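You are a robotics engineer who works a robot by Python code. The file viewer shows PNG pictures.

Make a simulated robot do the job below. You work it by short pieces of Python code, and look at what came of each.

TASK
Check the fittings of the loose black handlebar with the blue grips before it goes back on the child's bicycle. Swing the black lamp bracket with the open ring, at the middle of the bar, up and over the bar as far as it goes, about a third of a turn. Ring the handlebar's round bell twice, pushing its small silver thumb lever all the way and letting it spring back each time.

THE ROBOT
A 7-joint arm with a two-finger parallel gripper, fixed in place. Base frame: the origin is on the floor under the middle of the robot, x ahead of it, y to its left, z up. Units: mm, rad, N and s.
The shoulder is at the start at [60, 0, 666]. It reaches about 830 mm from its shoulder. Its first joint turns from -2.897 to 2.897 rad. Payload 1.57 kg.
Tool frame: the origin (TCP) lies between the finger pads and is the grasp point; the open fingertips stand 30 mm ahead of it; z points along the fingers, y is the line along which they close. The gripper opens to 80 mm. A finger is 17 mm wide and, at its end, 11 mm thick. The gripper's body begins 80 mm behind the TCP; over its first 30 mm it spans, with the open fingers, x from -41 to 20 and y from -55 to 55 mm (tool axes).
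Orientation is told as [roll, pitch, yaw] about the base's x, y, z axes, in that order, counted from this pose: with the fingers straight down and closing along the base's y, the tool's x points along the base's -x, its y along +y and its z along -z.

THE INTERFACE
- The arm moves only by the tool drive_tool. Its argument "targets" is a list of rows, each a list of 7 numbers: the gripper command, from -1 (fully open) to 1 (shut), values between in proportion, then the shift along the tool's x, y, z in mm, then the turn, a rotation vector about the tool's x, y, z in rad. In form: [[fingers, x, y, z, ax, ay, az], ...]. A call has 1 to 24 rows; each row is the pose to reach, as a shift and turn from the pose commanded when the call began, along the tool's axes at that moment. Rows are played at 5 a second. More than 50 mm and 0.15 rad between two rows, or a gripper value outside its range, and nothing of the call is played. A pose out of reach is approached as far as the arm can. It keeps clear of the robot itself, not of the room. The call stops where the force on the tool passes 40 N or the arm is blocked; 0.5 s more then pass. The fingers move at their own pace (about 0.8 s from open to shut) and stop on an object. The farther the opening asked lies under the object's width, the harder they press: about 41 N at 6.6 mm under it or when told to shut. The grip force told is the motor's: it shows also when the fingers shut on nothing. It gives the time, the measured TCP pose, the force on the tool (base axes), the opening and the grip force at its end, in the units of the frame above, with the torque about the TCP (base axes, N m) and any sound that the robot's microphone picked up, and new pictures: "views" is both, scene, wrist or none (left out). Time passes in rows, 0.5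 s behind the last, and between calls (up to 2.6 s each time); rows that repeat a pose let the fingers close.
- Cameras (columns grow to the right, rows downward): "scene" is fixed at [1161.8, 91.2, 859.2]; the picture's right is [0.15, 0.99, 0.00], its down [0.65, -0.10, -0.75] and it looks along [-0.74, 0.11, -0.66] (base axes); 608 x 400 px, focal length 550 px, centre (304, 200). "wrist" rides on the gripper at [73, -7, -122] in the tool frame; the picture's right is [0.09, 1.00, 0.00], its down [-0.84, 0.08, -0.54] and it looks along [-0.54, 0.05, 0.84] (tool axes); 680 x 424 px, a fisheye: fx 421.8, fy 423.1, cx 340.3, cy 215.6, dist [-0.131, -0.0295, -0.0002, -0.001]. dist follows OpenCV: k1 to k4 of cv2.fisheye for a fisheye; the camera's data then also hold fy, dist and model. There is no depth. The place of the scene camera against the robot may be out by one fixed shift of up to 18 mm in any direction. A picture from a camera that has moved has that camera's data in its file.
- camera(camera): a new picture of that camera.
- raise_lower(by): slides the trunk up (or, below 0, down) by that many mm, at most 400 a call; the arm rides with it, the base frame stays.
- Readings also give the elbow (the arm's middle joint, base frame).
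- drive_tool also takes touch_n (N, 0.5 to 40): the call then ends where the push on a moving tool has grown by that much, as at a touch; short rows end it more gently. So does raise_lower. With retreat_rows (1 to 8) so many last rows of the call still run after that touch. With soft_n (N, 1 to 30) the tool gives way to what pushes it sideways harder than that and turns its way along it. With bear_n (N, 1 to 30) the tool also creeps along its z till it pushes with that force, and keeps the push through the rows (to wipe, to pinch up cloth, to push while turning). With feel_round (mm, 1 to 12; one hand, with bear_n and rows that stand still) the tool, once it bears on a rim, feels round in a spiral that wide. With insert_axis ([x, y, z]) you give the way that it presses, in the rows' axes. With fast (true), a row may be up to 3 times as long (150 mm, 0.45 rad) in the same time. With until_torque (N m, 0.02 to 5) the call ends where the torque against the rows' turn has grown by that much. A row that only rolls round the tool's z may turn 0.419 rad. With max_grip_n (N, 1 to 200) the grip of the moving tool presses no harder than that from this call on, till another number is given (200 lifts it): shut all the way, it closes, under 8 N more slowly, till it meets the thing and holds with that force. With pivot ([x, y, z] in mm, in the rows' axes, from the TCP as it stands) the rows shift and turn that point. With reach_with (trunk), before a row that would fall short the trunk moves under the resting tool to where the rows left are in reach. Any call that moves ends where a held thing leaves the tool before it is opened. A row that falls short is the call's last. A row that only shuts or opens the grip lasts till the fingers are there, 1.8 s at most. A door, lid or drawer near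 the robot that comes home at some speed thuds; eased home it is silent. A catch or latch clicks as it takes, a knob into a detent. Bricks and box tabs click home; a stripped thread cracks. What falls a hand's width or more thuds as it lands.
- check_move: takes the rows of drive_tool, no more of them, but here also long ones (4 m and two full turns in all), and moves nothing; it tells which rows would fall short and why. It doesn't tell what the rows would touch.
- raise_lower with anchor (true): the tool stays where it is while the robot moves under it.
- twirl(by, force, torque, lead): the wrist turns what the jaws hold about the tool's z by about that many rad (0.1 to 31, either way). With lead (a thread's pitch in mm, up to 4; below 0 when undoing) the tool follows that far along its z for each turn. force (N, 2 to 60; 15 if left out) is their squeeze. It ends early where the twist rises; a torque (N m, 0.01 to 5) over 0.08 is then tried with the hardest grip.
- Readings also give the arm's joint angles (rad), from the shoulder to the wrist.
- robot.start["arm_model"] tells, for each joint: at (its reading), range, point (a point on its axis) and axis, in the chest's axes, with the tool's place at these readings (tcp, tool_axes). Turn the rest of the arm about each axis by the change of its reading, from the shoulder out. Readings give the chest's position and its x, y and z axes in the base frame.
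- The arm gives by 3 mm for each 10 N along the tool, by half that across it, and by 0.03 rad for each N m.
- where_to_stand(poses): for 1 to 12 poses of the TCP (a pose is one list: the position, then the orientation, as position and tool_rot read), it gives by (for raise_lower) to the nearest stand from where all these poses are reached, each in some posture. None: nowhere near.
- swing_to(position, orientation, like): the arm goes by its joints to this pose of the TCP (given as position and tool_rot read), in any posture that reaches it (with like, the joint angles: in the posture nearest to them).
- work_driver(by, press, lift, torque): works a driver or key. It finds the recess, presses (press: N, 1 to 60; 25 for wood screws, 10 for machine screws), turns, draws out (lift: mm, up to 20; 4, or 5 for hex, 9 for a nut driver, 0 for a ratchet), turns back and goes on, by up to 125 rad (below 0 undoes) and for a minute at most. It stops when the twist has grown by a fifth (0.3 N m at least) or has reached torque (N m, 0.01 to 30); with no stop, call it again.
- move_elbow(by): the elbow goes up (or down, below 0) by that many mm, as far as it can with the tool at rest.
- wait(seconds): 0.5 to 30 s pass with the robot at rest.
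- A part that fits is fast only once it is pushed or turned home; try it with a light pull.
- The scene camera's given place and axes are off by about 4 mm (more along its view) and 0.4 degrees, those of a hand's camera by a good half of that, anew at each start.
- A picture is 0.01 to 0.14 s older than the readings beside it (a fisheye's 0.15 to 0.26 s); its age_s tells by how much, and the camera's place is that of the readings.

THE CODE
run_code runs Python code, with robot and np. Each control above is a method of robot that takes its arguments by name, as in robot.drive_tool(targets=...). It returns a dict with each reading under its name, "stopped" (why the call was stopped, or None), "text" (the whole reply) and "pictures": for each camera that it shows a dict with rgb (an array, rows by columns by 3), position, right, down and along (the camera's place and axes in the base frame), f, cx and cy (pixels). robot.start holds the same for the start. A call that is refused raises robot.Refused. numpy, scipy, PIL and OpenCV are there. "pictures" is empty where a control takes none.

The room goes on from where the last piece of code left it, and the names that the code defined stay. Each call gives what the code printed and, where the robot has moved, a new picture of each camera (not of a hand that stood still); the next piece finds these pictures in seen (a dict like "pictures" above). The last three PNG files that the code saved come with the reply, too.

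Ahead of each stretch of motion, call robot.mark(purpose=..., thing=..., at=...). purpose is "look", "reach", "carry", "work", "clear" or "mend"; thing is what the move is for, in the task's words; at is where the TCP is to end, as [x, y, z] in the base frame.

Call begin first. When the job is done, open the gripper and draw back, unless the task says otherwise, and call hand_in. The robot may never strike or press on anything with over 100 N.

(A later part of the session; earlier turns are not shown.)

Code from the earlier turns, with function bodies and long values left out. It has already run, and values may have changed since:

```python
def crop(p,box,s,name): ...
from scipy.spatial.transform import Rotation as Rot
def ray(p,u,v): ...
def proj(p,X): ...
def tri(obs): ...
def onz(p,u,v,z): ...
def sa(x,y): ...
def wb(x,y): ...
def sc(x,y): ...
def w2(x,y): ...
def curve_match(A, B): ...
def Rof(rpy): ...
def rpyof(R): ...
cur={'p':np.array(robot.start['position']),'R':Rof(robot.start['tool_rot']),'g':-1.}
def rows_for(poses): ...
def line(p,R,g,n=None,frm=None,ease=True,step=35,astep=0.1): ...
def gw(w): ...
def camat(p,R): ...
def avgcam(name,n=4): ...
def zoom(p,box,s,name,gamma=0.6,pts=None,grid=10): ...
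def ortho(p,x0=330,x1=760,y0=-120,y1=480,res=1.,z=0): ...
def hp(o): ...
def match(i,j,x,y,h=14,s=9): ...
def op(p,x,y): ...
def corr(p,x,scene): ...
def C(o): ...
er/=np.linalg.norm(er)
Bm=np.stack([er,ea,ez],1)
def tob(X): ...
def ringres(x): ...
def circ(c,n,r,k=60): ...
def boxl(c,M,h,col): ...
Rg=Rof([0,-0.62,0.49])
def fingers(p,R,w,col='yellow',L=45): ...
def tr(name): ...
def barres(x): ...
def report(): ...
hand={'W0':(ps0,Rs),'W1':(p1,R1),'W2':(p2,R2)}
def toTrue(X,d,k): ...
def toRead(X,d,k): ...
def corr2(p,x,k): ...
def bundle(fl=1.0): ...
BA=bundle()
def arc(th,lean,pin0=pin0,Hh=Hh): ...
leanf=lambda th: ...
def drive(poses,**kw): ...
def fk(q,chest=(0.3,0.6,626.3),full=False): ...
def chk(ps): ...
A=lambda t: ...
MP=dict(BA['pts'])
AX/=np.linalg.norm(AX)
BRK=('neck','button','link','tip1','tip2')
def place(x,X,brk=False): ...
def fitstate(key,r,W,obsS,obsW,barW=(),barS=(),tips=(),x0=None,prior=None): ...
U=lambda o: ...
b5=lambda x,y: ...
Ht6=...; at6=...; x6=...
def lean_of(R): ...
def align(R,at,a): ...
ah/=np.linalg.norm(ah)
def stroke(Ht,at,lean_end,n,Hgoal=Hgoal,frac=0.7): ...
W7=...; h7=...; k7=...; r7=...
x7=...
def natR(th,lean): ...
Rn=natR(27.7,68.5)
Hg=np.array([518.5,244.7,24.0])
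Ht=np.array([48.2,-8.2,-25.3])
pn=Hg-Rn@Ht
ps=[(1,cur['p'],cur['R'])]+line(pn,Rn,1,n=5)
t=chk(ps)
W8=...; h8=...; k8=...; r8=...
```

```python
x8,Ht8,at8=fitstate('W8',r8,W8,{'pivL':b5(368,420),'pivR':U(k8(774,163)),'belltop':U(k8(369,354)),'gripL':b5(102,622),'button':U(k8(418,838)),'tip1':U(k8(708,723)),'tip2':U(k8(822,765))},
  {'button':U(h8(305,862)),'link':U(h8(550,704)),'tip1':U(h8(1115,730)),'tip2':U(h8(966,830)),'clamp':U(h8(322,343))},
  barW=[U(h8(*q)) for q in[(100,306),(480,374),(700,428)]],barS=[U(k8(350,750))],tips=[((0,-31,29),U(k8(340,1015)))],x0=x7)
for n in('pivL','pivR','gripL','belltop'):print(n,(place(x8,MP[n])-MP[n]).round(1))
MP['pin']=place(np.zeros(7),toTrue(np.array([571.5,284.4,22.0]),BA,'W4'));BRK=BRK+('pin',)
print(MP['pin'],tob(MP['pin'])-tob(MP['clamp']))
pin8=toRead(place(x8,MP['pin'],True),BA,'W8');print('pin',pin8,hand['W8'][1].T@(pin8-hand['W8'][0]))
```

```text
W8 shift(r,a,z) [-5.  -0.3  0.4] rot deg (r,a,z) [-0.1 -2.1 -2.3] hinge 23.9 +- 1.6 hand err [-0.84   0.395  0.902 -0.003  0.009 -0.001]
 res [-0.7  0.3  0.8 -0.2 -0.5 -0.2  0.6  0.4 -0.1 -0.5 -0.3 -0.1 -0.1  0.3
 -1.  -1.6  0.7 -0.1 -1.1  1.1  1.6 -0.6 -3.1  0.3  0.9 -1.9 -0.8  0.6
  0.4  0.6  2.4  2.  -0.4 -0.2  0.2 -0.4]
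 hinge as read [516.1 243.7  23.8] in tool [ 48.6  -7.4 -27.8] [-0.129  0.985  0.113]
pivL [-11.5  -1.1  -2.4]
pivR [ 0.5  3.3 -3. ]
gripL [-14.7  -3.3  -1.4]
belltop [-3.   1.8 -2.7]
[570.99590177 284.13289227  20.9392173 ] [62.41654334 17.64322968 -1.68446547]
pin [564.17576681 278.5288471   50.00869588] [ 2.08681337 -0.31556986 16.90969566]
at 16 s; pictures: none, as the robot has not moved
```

```python
def setbar(x,key):
    global ah,Hg,Qy
    a=Rot.from_rotvec(x[3:6]).apply(AX);a[2]=0;ah=a/np.linalg.norm(a)
    Qy=Rot.from_rotvec([0,0,np.arctan2(-ah[0],ah[1])-np.arctan2(-AX[0],AX[1])]).as_matrix()
    Hg=toRead(place(x,MP['clamp']),BA,key)
setbar(x8,'W8');Hg[2]=23.5
pinrel=np.array([571.0,284.2,22.0])-np.array([520.0,245.2,23.5])
def nat(th,lean,g=1,AHn=17):
    Q=Rot.from_rotvec(-ah*np.radians(th)).as_matrix()@Qy
    R=Q@Rg@Rot.from_rotvec([0,np.radians(th-(lean-lean_of(Rg))),0]).as_matrix()
    return (g,Hg+Q@pinrel-AHn*R[:,2],R)
def wd(ps): return np.linalg.norm(ps[1]-225*ps[2][:,2]-[60.3,0.6,626.5])
th=25.5
print(nat(th,68.5)[1],cur['p'])
for l in(22,25,28):print(l,wd(nat(th,l)))
print([round(wd(nat(th+d,25+d))) for d in range(0,52,5)])
go=gw(63)
re=[(go,cur['p'],cur['R'])]+[nat(th,l,go) for l in(66,61,54,47,40,34,29,26,25)]
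st=[nat(th+d,25+d) for d in(2,6,12,18,24,30,36,42,47,50,52)]
print(camat(*st[-1][1:])['position'])
print(chk(re));print(chk(re+st))
```

```text
[549.07741144 272.58493569  54.7959738 ] [550.40333407 272.72359722  59.03462964]
22 601.0781730588055
25 594.7901554148458
28 589.2949645263081
[595, 582, 571, 562, 556, 552, 551, 553, 557, 564, 574]
[384.82476151 202.70822735  44.64241382]
every row is in reach
every row is in reach
at 16 s; pictures: scene, wrist
```

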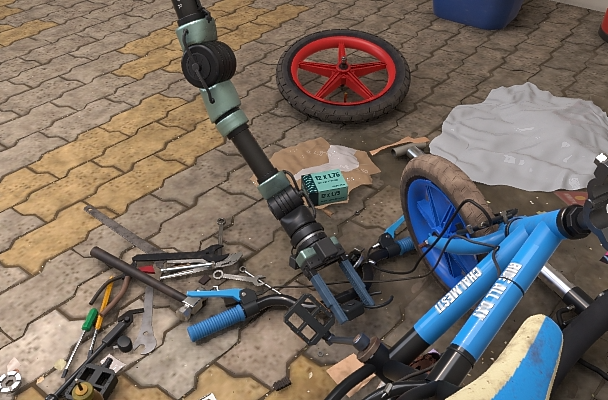

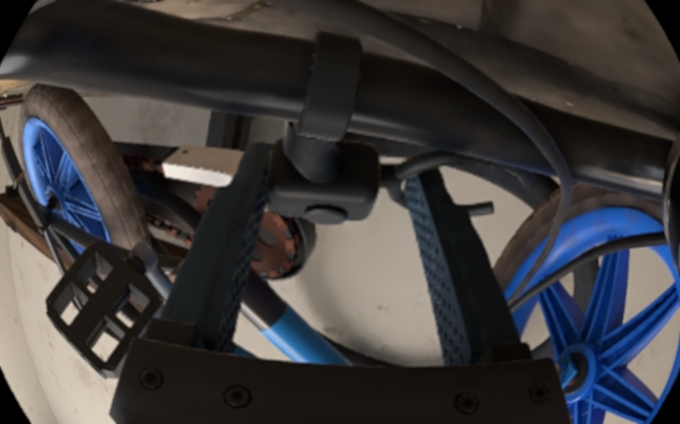

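```python
off=cur['p']-nat(th,68.5)[1]
re=[(go,cur['p'],cur['R'])]
for l,k in zip((66,61,54,47,40,34,29,26,25),(.8,.6,.4,.2,0,0,0,0,0)):
    g,p,R=nat(th,l,go);re.append((g,p+k*off,R))
t=chk(re+st);print(t)
if t=='every row is in reach':
    robot.mark(purpose='reach',thing='black lamp bracket',at=re[-1][1].round(1).tolist())
    r9=drive(re)
    W9=avgcam('wrist');S9=avgcam('scene')
    h9=zoom(W9,(250,0,560,260),4,'a.png',gamma=0.5);zoom(S9,(170,210,430,360),5,'b.png');k9=zoom(S9,(310,220,410,325),10,'c.png')
```

```text
every row is in reach
time: 19.7
position: [555.0, 276.0, 63.1]
tool_rot: [-0.064, -0.439, 0.467]
force: [0.2, 0.7, -0.1]
moment: [0.0, -0.04, -0.01]
gripper_width: 62.2
gripper_force: 0.2
joint angles: [-0.305, 0.707, -0.773, 0.552, 0.271, -0.757, 0.41]
elbow: [255.7, 83.4, 413.1]
joints allow a turn about the tool's z of: [2.793, -3.665]
trunk travel left (down, up): [-1.0, 989.0]
chest position: [0.1, 0.2, 625.4]
chest axes: [[1.0, 0.0, 0.0], [0.0, 1.0, 0.0], [0.0, 0.0, 1.0]]
cmd [556.7 276.7  64. ] [-0.063 -0.436  0.465]
at 20 s; pictures: scene, wrist, a.png, b.png, c.png
```

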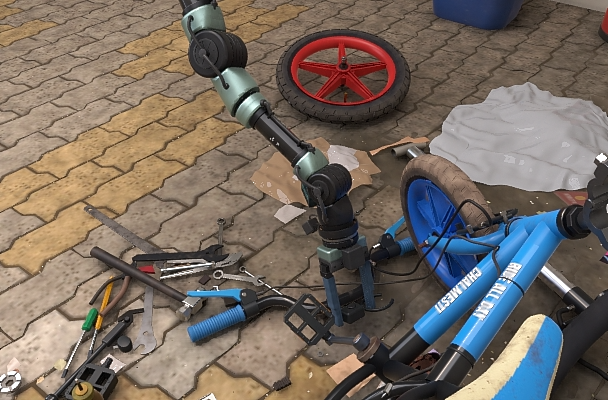

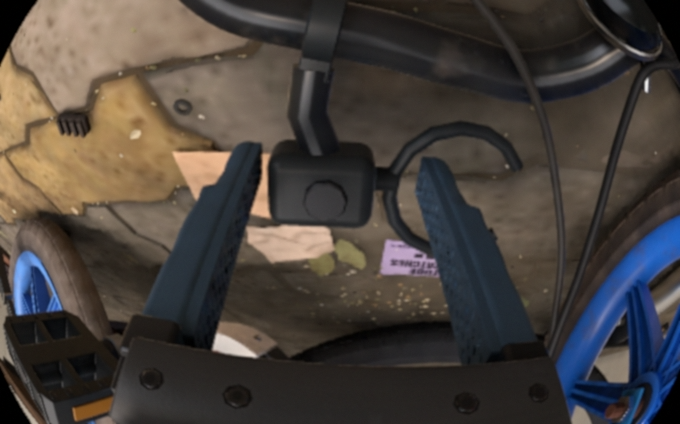

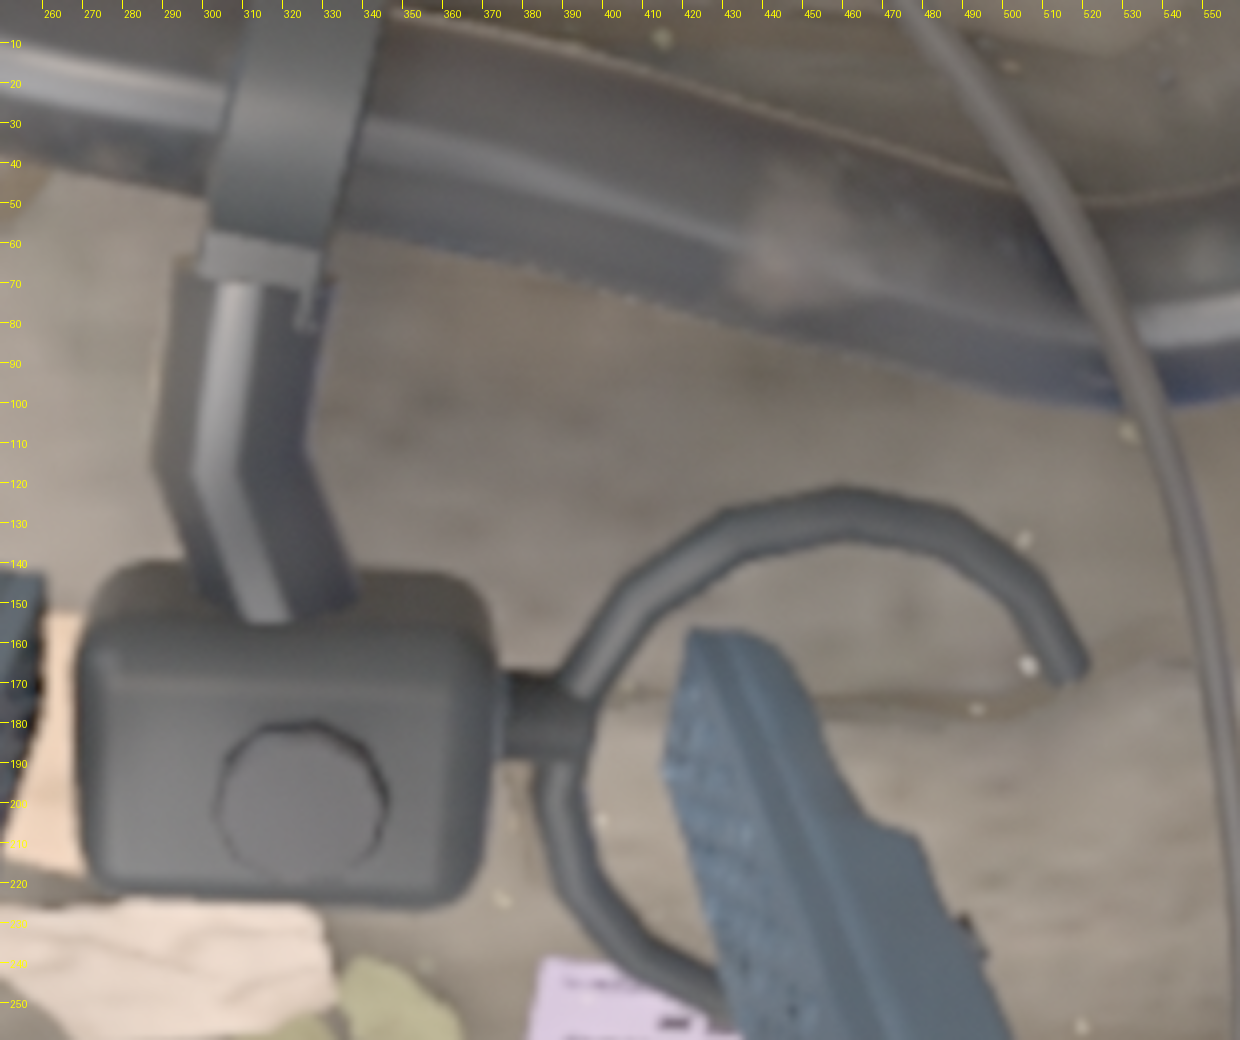

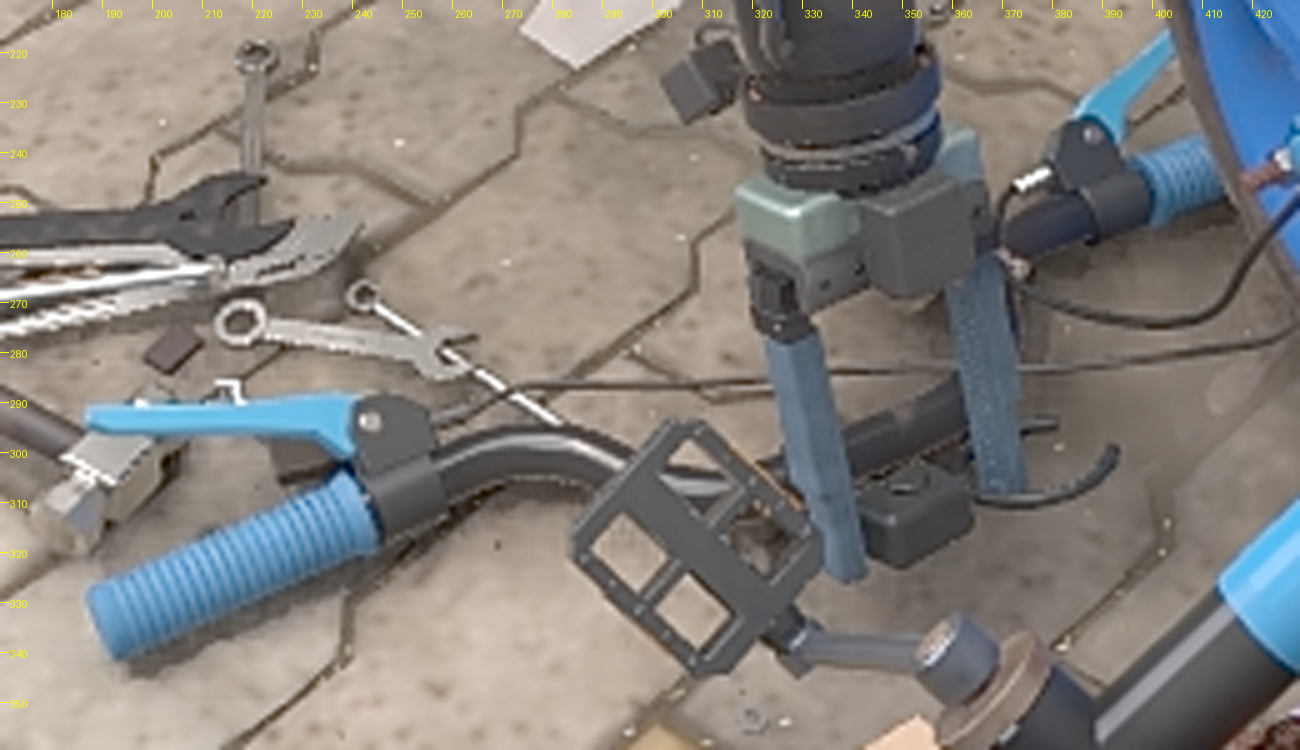

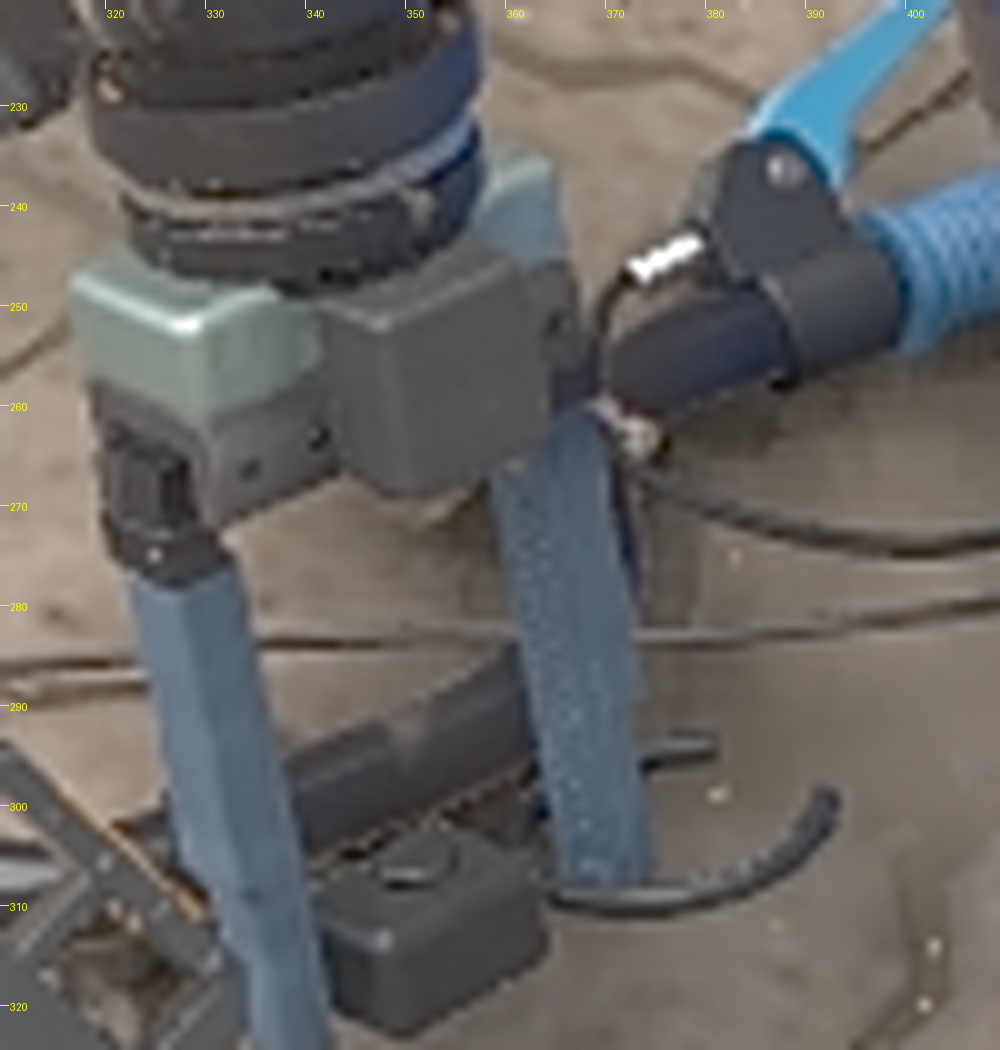

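```python
x9,Ht9,at9=fitstate('W9',r9,W9,{'pivL':b5(369,421),'pivR':U(k9(784,168)),'gripL':b5(103,624),'button':U(k9(418,862)),'tip1':U(k9(714,747)),'tip2':U(k9(825,795))},
  {'neck':U(h9(254,284)),'button':U(h9(302,806)),'link':U(h9(535,718)),'tip1':U(h9(1066,670)),'clamp':U(h9(296,100)),'purple':U(h9(543,957)),'sp1':(135.5,135),'sp2':(127,160.5)},
  barW=[U(h9(*q)) for q in[(450,127),(700,200)]],barS=[U(k9(370,765))],x0=x8)
pin9=toRead(place(x9,MP['pin'],True),BA,'W9');print('pin',pin9,hand['W9'][1].T@(pin9-hand['W9'][0]))
print(fk(r9['joint angles'])[0])
```

```text
W9 shift(r,a,z) [-1.7 -1.6 -0.6] rot deg (r,a,z) [-0.2  0.9 -2.5] hinge 25.5 +- 2.3 hand err [ 0.117 -0.308  0.45  -0.003  0.006 -0.006]
 res [ 0.1 -0.3  0.4 -0.1 -0.9 -0.9  0.6  0.6  0.1 -0.4 -0.6  0.1  0.1 -0.9
  0.4 -0.1 -0.6  1.  -0.5  2.6  0.7 -0.3 -4.4  1.3 -0.2 -0.9  1.2 -0.8
  0.3  0.9  1.1  0.8 -2.8 -1.7  0.1  1.   0.4]
 hinge as read [519.2 244.8  22.1] in tool [ 59.1 -10.6  18.2] [-0.131  0.991  0.003]
pin [567.83102089 279.96048449  46.62431882] [-4.98195804 -0.92193163 20.64215932]
[556.41662414 276.40940365  64.14927509]
at 20 s; pictures: none, as the robot has not moved
```

```python
setbar(x9,'W9')
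Hg=cur['p']+cur['R']@Ht9
pc=cur['p']+cur['R']@np.array([-4,-1.2,20.3])
Rc=cur['R']@Rot.from_rotvec([0,-np.radians(1.5),0]).as_matrix();p_c=pc-17*Rc[:,2]
print(Hg,lean_of(Rc),wd((0,p_c,Rc)),Rc.T@ah)
def rigid(p,R,d,H,g=1):
    Q=Rot.from_rotvec(-ah*np.radians(d)).as_matrix();return (g,H+Q@(p-H),Q@R)
cl=[(gw(58),p_c,Rc),(1,p_c,Rc),(1,p_c,Rc)]
st=[rigid(p_c,Rc,d,Hg) for d in(2,6,11,16,21,26,31,36,41,46,49,51)]
print(camat(*st[-1][1:])['position'],lean_of(st[-1][2]))
t=chk(cl+st);print(t)
if t=='every row is in reach':
    ra=drive(cl)
    t=chk(st);print(t)
    if t=='every row is in reach' and 45<ra['gripper_width']<56 and np.linalg.norm(ra['force'])<8:
        robot.mark(purpose='work',thing='black lamp bracket',at=st[-1][1].round(1).tolist())
        r10=drive(st,touch_n=15)
    W10=avgcam('wrist');S10=avgcam('scene')
    h10=zoom(W10,(250,0,560,260),4,'a.png',gamma=0.5);zoom(S10,(170,210,430,360),5,'b.png');k10=zoom(S10,(310,220,410,325),10,'c.png')
```

```text
[520.62999841 245.52318706  23.10174459] 26.69103294300973 596.5373691009293 [-0.13637048  0.99064762  0.00451501]
[391.85675368 204.06831362  42.3703146 ] 77.69586870508287
every row is in reach
time: 20.7
position: [561.1, 276.0, 62.1]
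tool_rot: [-0.076, -0.466, 0.476]
force: [-0.7, -0.6, 0.2]
mean force: [-1.49, -0.14, 0.79]
moment: [0.04, 0.04, 0.06]
gripper_width: 52.5
gripper_force: 40.0
joint angles: [-0.319, 0.716, -0.773, 0.517, 0.257, -0.714, 0.422]
elbow: [253.7, 89.6, 413.3]
joints allow a turn about the tool's z of: [2.793, -3.665]
trunk travel left (down, up): [-1.0, 989.0]
chest position: [0.1, 0.2, 625.4]
chest axes: [[1.0, 0.0, 0.0], [0.0, 1.0, 0.0], [0.0, 0.0, 1.0]]
cmd [561.4 277.5  62.5] [-0.064 -0.462  0.466]
every row is in reach
time: 23.7
position: [516.2, 263.0, 87.0]
tool_rot: [-0.635, -1.311, 0.972]
force: [2.6, -0.5, -0.1]
moment: [-0.32, -0.24, 0.3]
gripper_width: 52.5
gripper_force: 40.5
joint angles: [-0.106, 0.291, -0.97, 0.702, -1.892, -0.67, 2.286]
elbow: [156.6, 34.9, 341.2]
joints allow a turn about the tool's z of: [0.698, -5.411]
trunk travel left (down, up): [-1.0, 989.0]
chest position: [0.1, 0.4, 626.0]
chest axes: [[1.0, 0.0, 0.0002], [0.0, 1.0, 0.0], [-0.0002, 0.0, 1.0]]
cmd [515.1 262.5  85.7] [-0.556 -1.317  0.889]
at 24 s; pictures: scene, wrist, a.png, b.png, c.png
```

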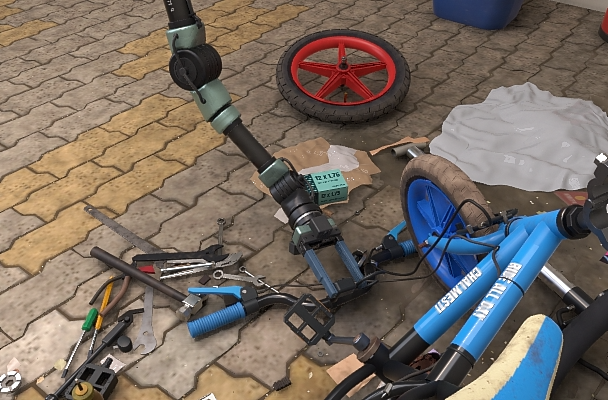

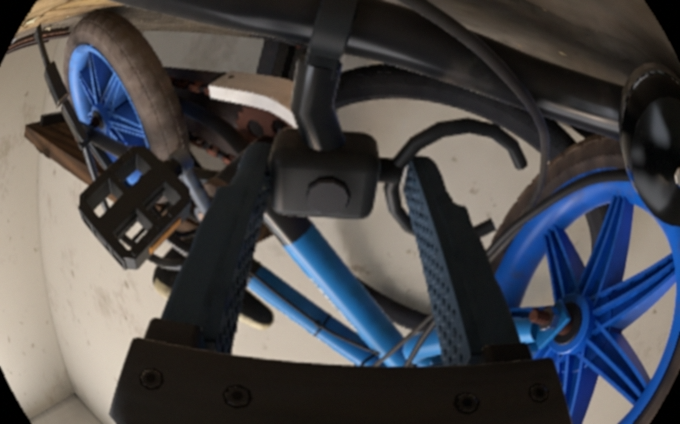

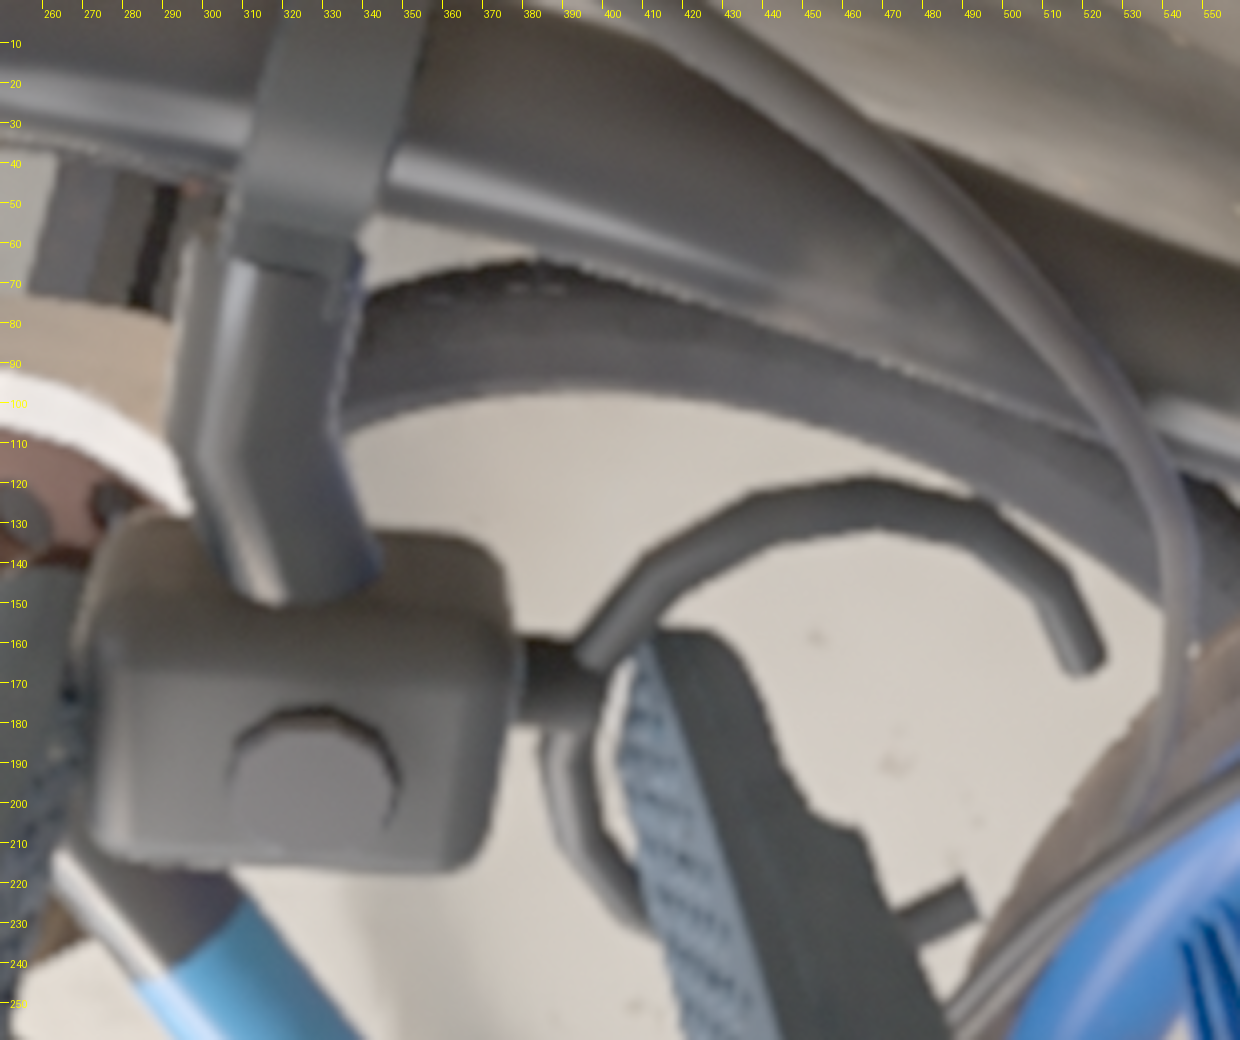

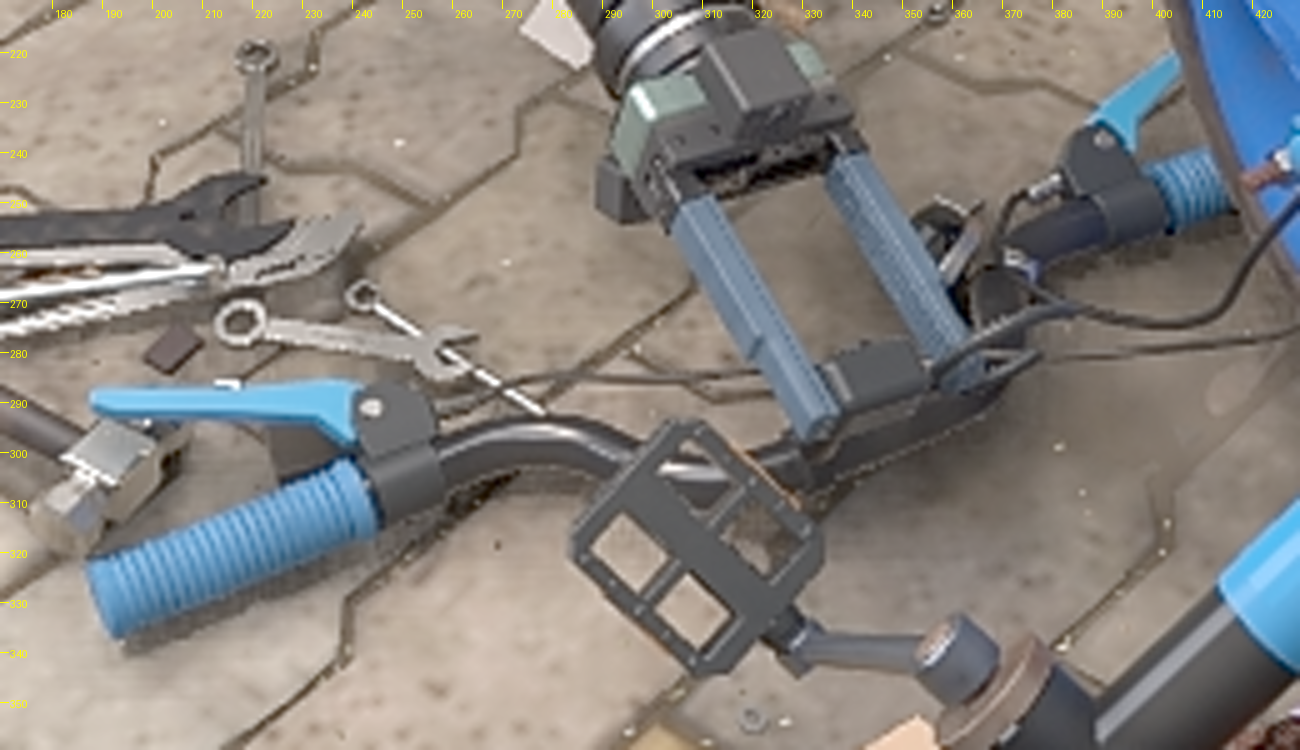

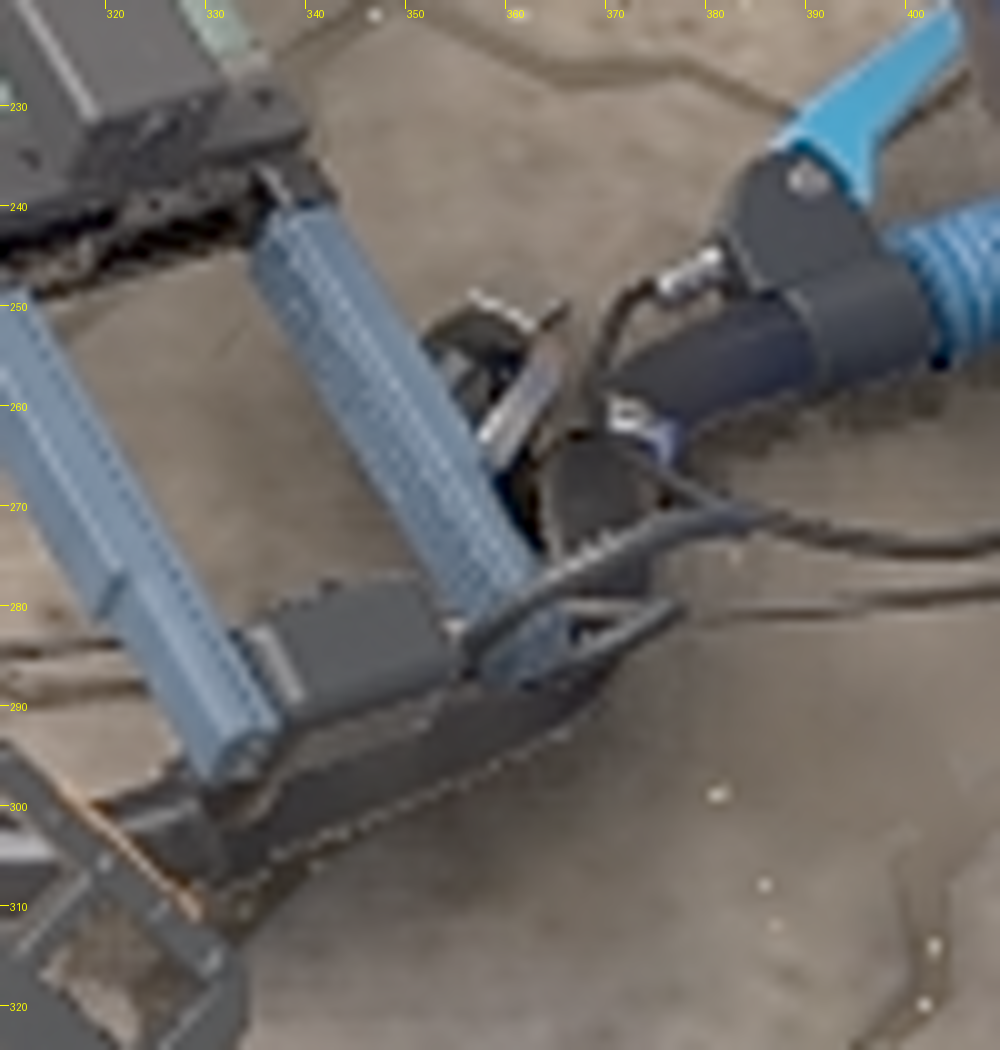

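```python
xi=x9.copy();xi[6]=1.2
x10,Ht10,at10=fitstate('W10',r10,W10,{'pivL':b5(371,407),'pivR':U(k10(807,178)),'gripL':b5(103,602),'tip1':U(k10(682,607)),'tip2':U(k10(750,516)),'link':U(k10(455,648))},
  {'neck':U(h10(278,267)),'button':U(h10(314,785)),'link':U(h10(548,682)),'tip1':U(h10(1085,665)),'tip2':U(h10(970,898))},
  barW=[U(h10(*q)) for q in[(560,130),(700,177),(900,255)]],barS=[U(k10(380,775)),U(k10(480,735))],tips=[((0,-31,29),U(k10(243,752)))],x0=xi)
pin10=toRead(place(x10,MP['pin'],True),BA,'W10');print('pin',pin10,hand['W10'][1].T@(pin10-hand['W10'][0]))
for n in('pivL','pivR','gripL','belltop'):print(n,(place(x10,MP[n])-MP[n]).round(1))
def mh(r,H): 
    M=np.array(r['moment'])+np.cross(np.array(r['position'])-H,r['force'])/1000;return (M@Bm).round(2)
print(mh(r10,Hg),mh(r8,Hg),mh(r7,Hg),fk(r10['joint angles'])[0])
```

```text
W10 shift(r,a,z) [ 3.2 -2.5  5.3] rot deg (r,a,z) [-1.6  2.5 -3.1] hinge 74.2 +- 2.2 hand err [-0.74   0.102  0.79  -0.008 -0.006 -0.001]
 res [-0.6  0.1  0.7 -0.9 -2.6 -0.1  1.3  0.8  0.6 -0.3 -1.2  0.5  1.3  0.7
 -1.8  0.2 -0.8  1.4  0.1  3.1  2.5 -0.4 -3.2  1.9 -0.7 -3.4  0.6  0.7
  1.6  0.3 -0.1  0.7  2.   1.4  1. ]
 hinge as read [522.9 245.2  26.5] in tool [61.3 -9.5 13.2] [-0.139  0.99   0.022]
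pin [537.5829007  269.97122123  84.63672489] [-2.29132869 -0.48574164 22.4927834 ]
pivL [-4.4  1.2 12.8]
pivR [12.5  7.2  3.6]
gripL [-10.8  -3.   15.3]
belltop [7.2 5.  6.3]
[-0.3   0.03  0.26] [-0.24 -0.07  0.28] [-0.24  0.19  0.09] [516.44544646 262.78966971  86.88861806]
at 24 s; pictures: none, as the robot has not moved
```

```python
def onfloor(x):
    w=x[3:6]@Bm;return [np.degrees(w[0])/0.25,(x[2]+70*w[1])/1.0]
x10,Ht10,at10=fitstate('W10',r10,W10,{'pivL':b5(371,407),'pivR':U(k10(807,178)),'gripL':b5(103,602),'tip1':U(k10(682,607)),'tip2':U(k10(750,516)),'link':U(k10(455,648))},
  {'neck':U(h10(278,267)),'button':U(h10(314,785)),'link':U(h10(548,682)),'tip1':U(h10(1085,665)),'tip2':U(h10(970,898))},
  barW=[U(h10(*q)) for q in[(560,130),(700,177),(900,255)]],barS=[U(k10(380,775)),U(k10(480,735))],tips=[((0,-31,29),U(k10(243,752)))],x0=xi,prior=onfloor)
pin10=toRead(place(x10,MP['pin'],True),BA,'W10');pt=hand['W10'][1].T@(pin10-hand['W10'][0]);print('pin',pin10,pt)
for n in('pivL','pivR','gripL','belltop'):print(n,(place(x10,MP[n])-MP[n]).round(1))
go=gw(66);Ra=cur['R'];pa=cur['p'];pc=pa+Ra@np.array([-1.5,-0.5,21.5])+np.array([1.5,0.5,-0.5])
re=[(go,pa,Ra)];D=np.radians(lean_of(Ra)-21)
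for i in range(1,11):
    s=i/10;s=0.5*s+0.5*(3*s*s-2*s**3);R=Ra@Rot.from_rotvec([0,D*s,0]).as_matrix()
    c=(pa+16*Ra[:,2])*(1-min(1,2*s))+pc*min(1,2*s);re.append((go,c-16*R[:,2],R))
st=[rigid(re[-1][1],re[-1][2],d,Hg) for d in range(6,58,6)]
print(pc,re[-1][1],lean_of(re[-1][2]),camat(*st[-1][1:])['position'])
t=chk(re+st);print(t)
if t=='every row is in reach':
    robot.mark(purpose='reach',thing='black lamp bracket',at=re[-1][1].round(1).tolist())
    r11=drive(re)
    W11=avgcam('wrist');S11=avgcam('scene')
    h11=zoom(W11,(250,0,560,260),4,'a.png',gamma=0.5);zoom(S11,(170,210,430,360),5,'b.png');k11=zoom(S11,(310,220,410,325),10,'c.png')
```

```text
W10 shift(r,a,z) [-0.8 -0.2  1.7] rot deg (r,a,z) [-0.3 -0.7 -4. ] hinge 69.6 +- 2.2 hand err [-1.172  0.407  0.268 -0.002  0.008 -0.   ]
 res [-1.   0.3  0.2  0.  -0.6 -0.   1.9  2.   1.3 -0.  -0.1  0.9  1.   0.1
 -2.5  0.8 -1.8  1.8  0.9  2.3  2.  -0.4 -3.6  1.8 -0.7 -2.4 -0.3  1.2
  1.8  1.   0.5  1.1  2.   3.2  2.9 -1.3  0.9]
 hinge as read [520.2 244.9  26. ] in tool [62.2 -8.8 10.8] [-0.156  0.987  0.035]
pin [536.29770389 268.87893881  84.07046282] [-1.32621155 -0.97295935 21.07976101]
pivL [-12.2   1.6   1.5]
pivR [ 9.3  9.2 -0.4]
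gripL [-19.1  -2.5   2.4]
belltop [2.7 6.6 0.3]
[536.94751317 269.40096905  82.16684025] [530.90713819 269.31847532  96.98261107] 20.963200662186395 [335.88161909 207.02853087  42.13302358]
every row is in reach
time: 26.5
position: [531.0, 267.4, 97.0]
tool_rot: [-0.145, -0.366, 0.399]
force: [0.0, 1.5, 0.0]
moment: [0.0, -0.01, 0.02]
gripper_width: 66.8
gripper_force: 0.1
joint angles: [-0.284, 0.586, -0.663, 0.885, 0.051, -1.114, 0.518]
elbow: [233.0, 72.2, 387.7]
joints allow a turn about the tool's z of: [2.618, -4.014]
trunk travel left (down, up): [-1.0, 989.0]
chest position: [0.2, 0.4, 626.0]
chest axes: [[1.0, 0.0, 0.0], [0.0, 1.0, 0.0], [0.0, 0.0, 1.0]]
cmd [530.9 269.3  97. ] [-0.142 -0.361  0.398]
at 27 s; pictures: scene, wrist, a.png, b.png, c.png
```

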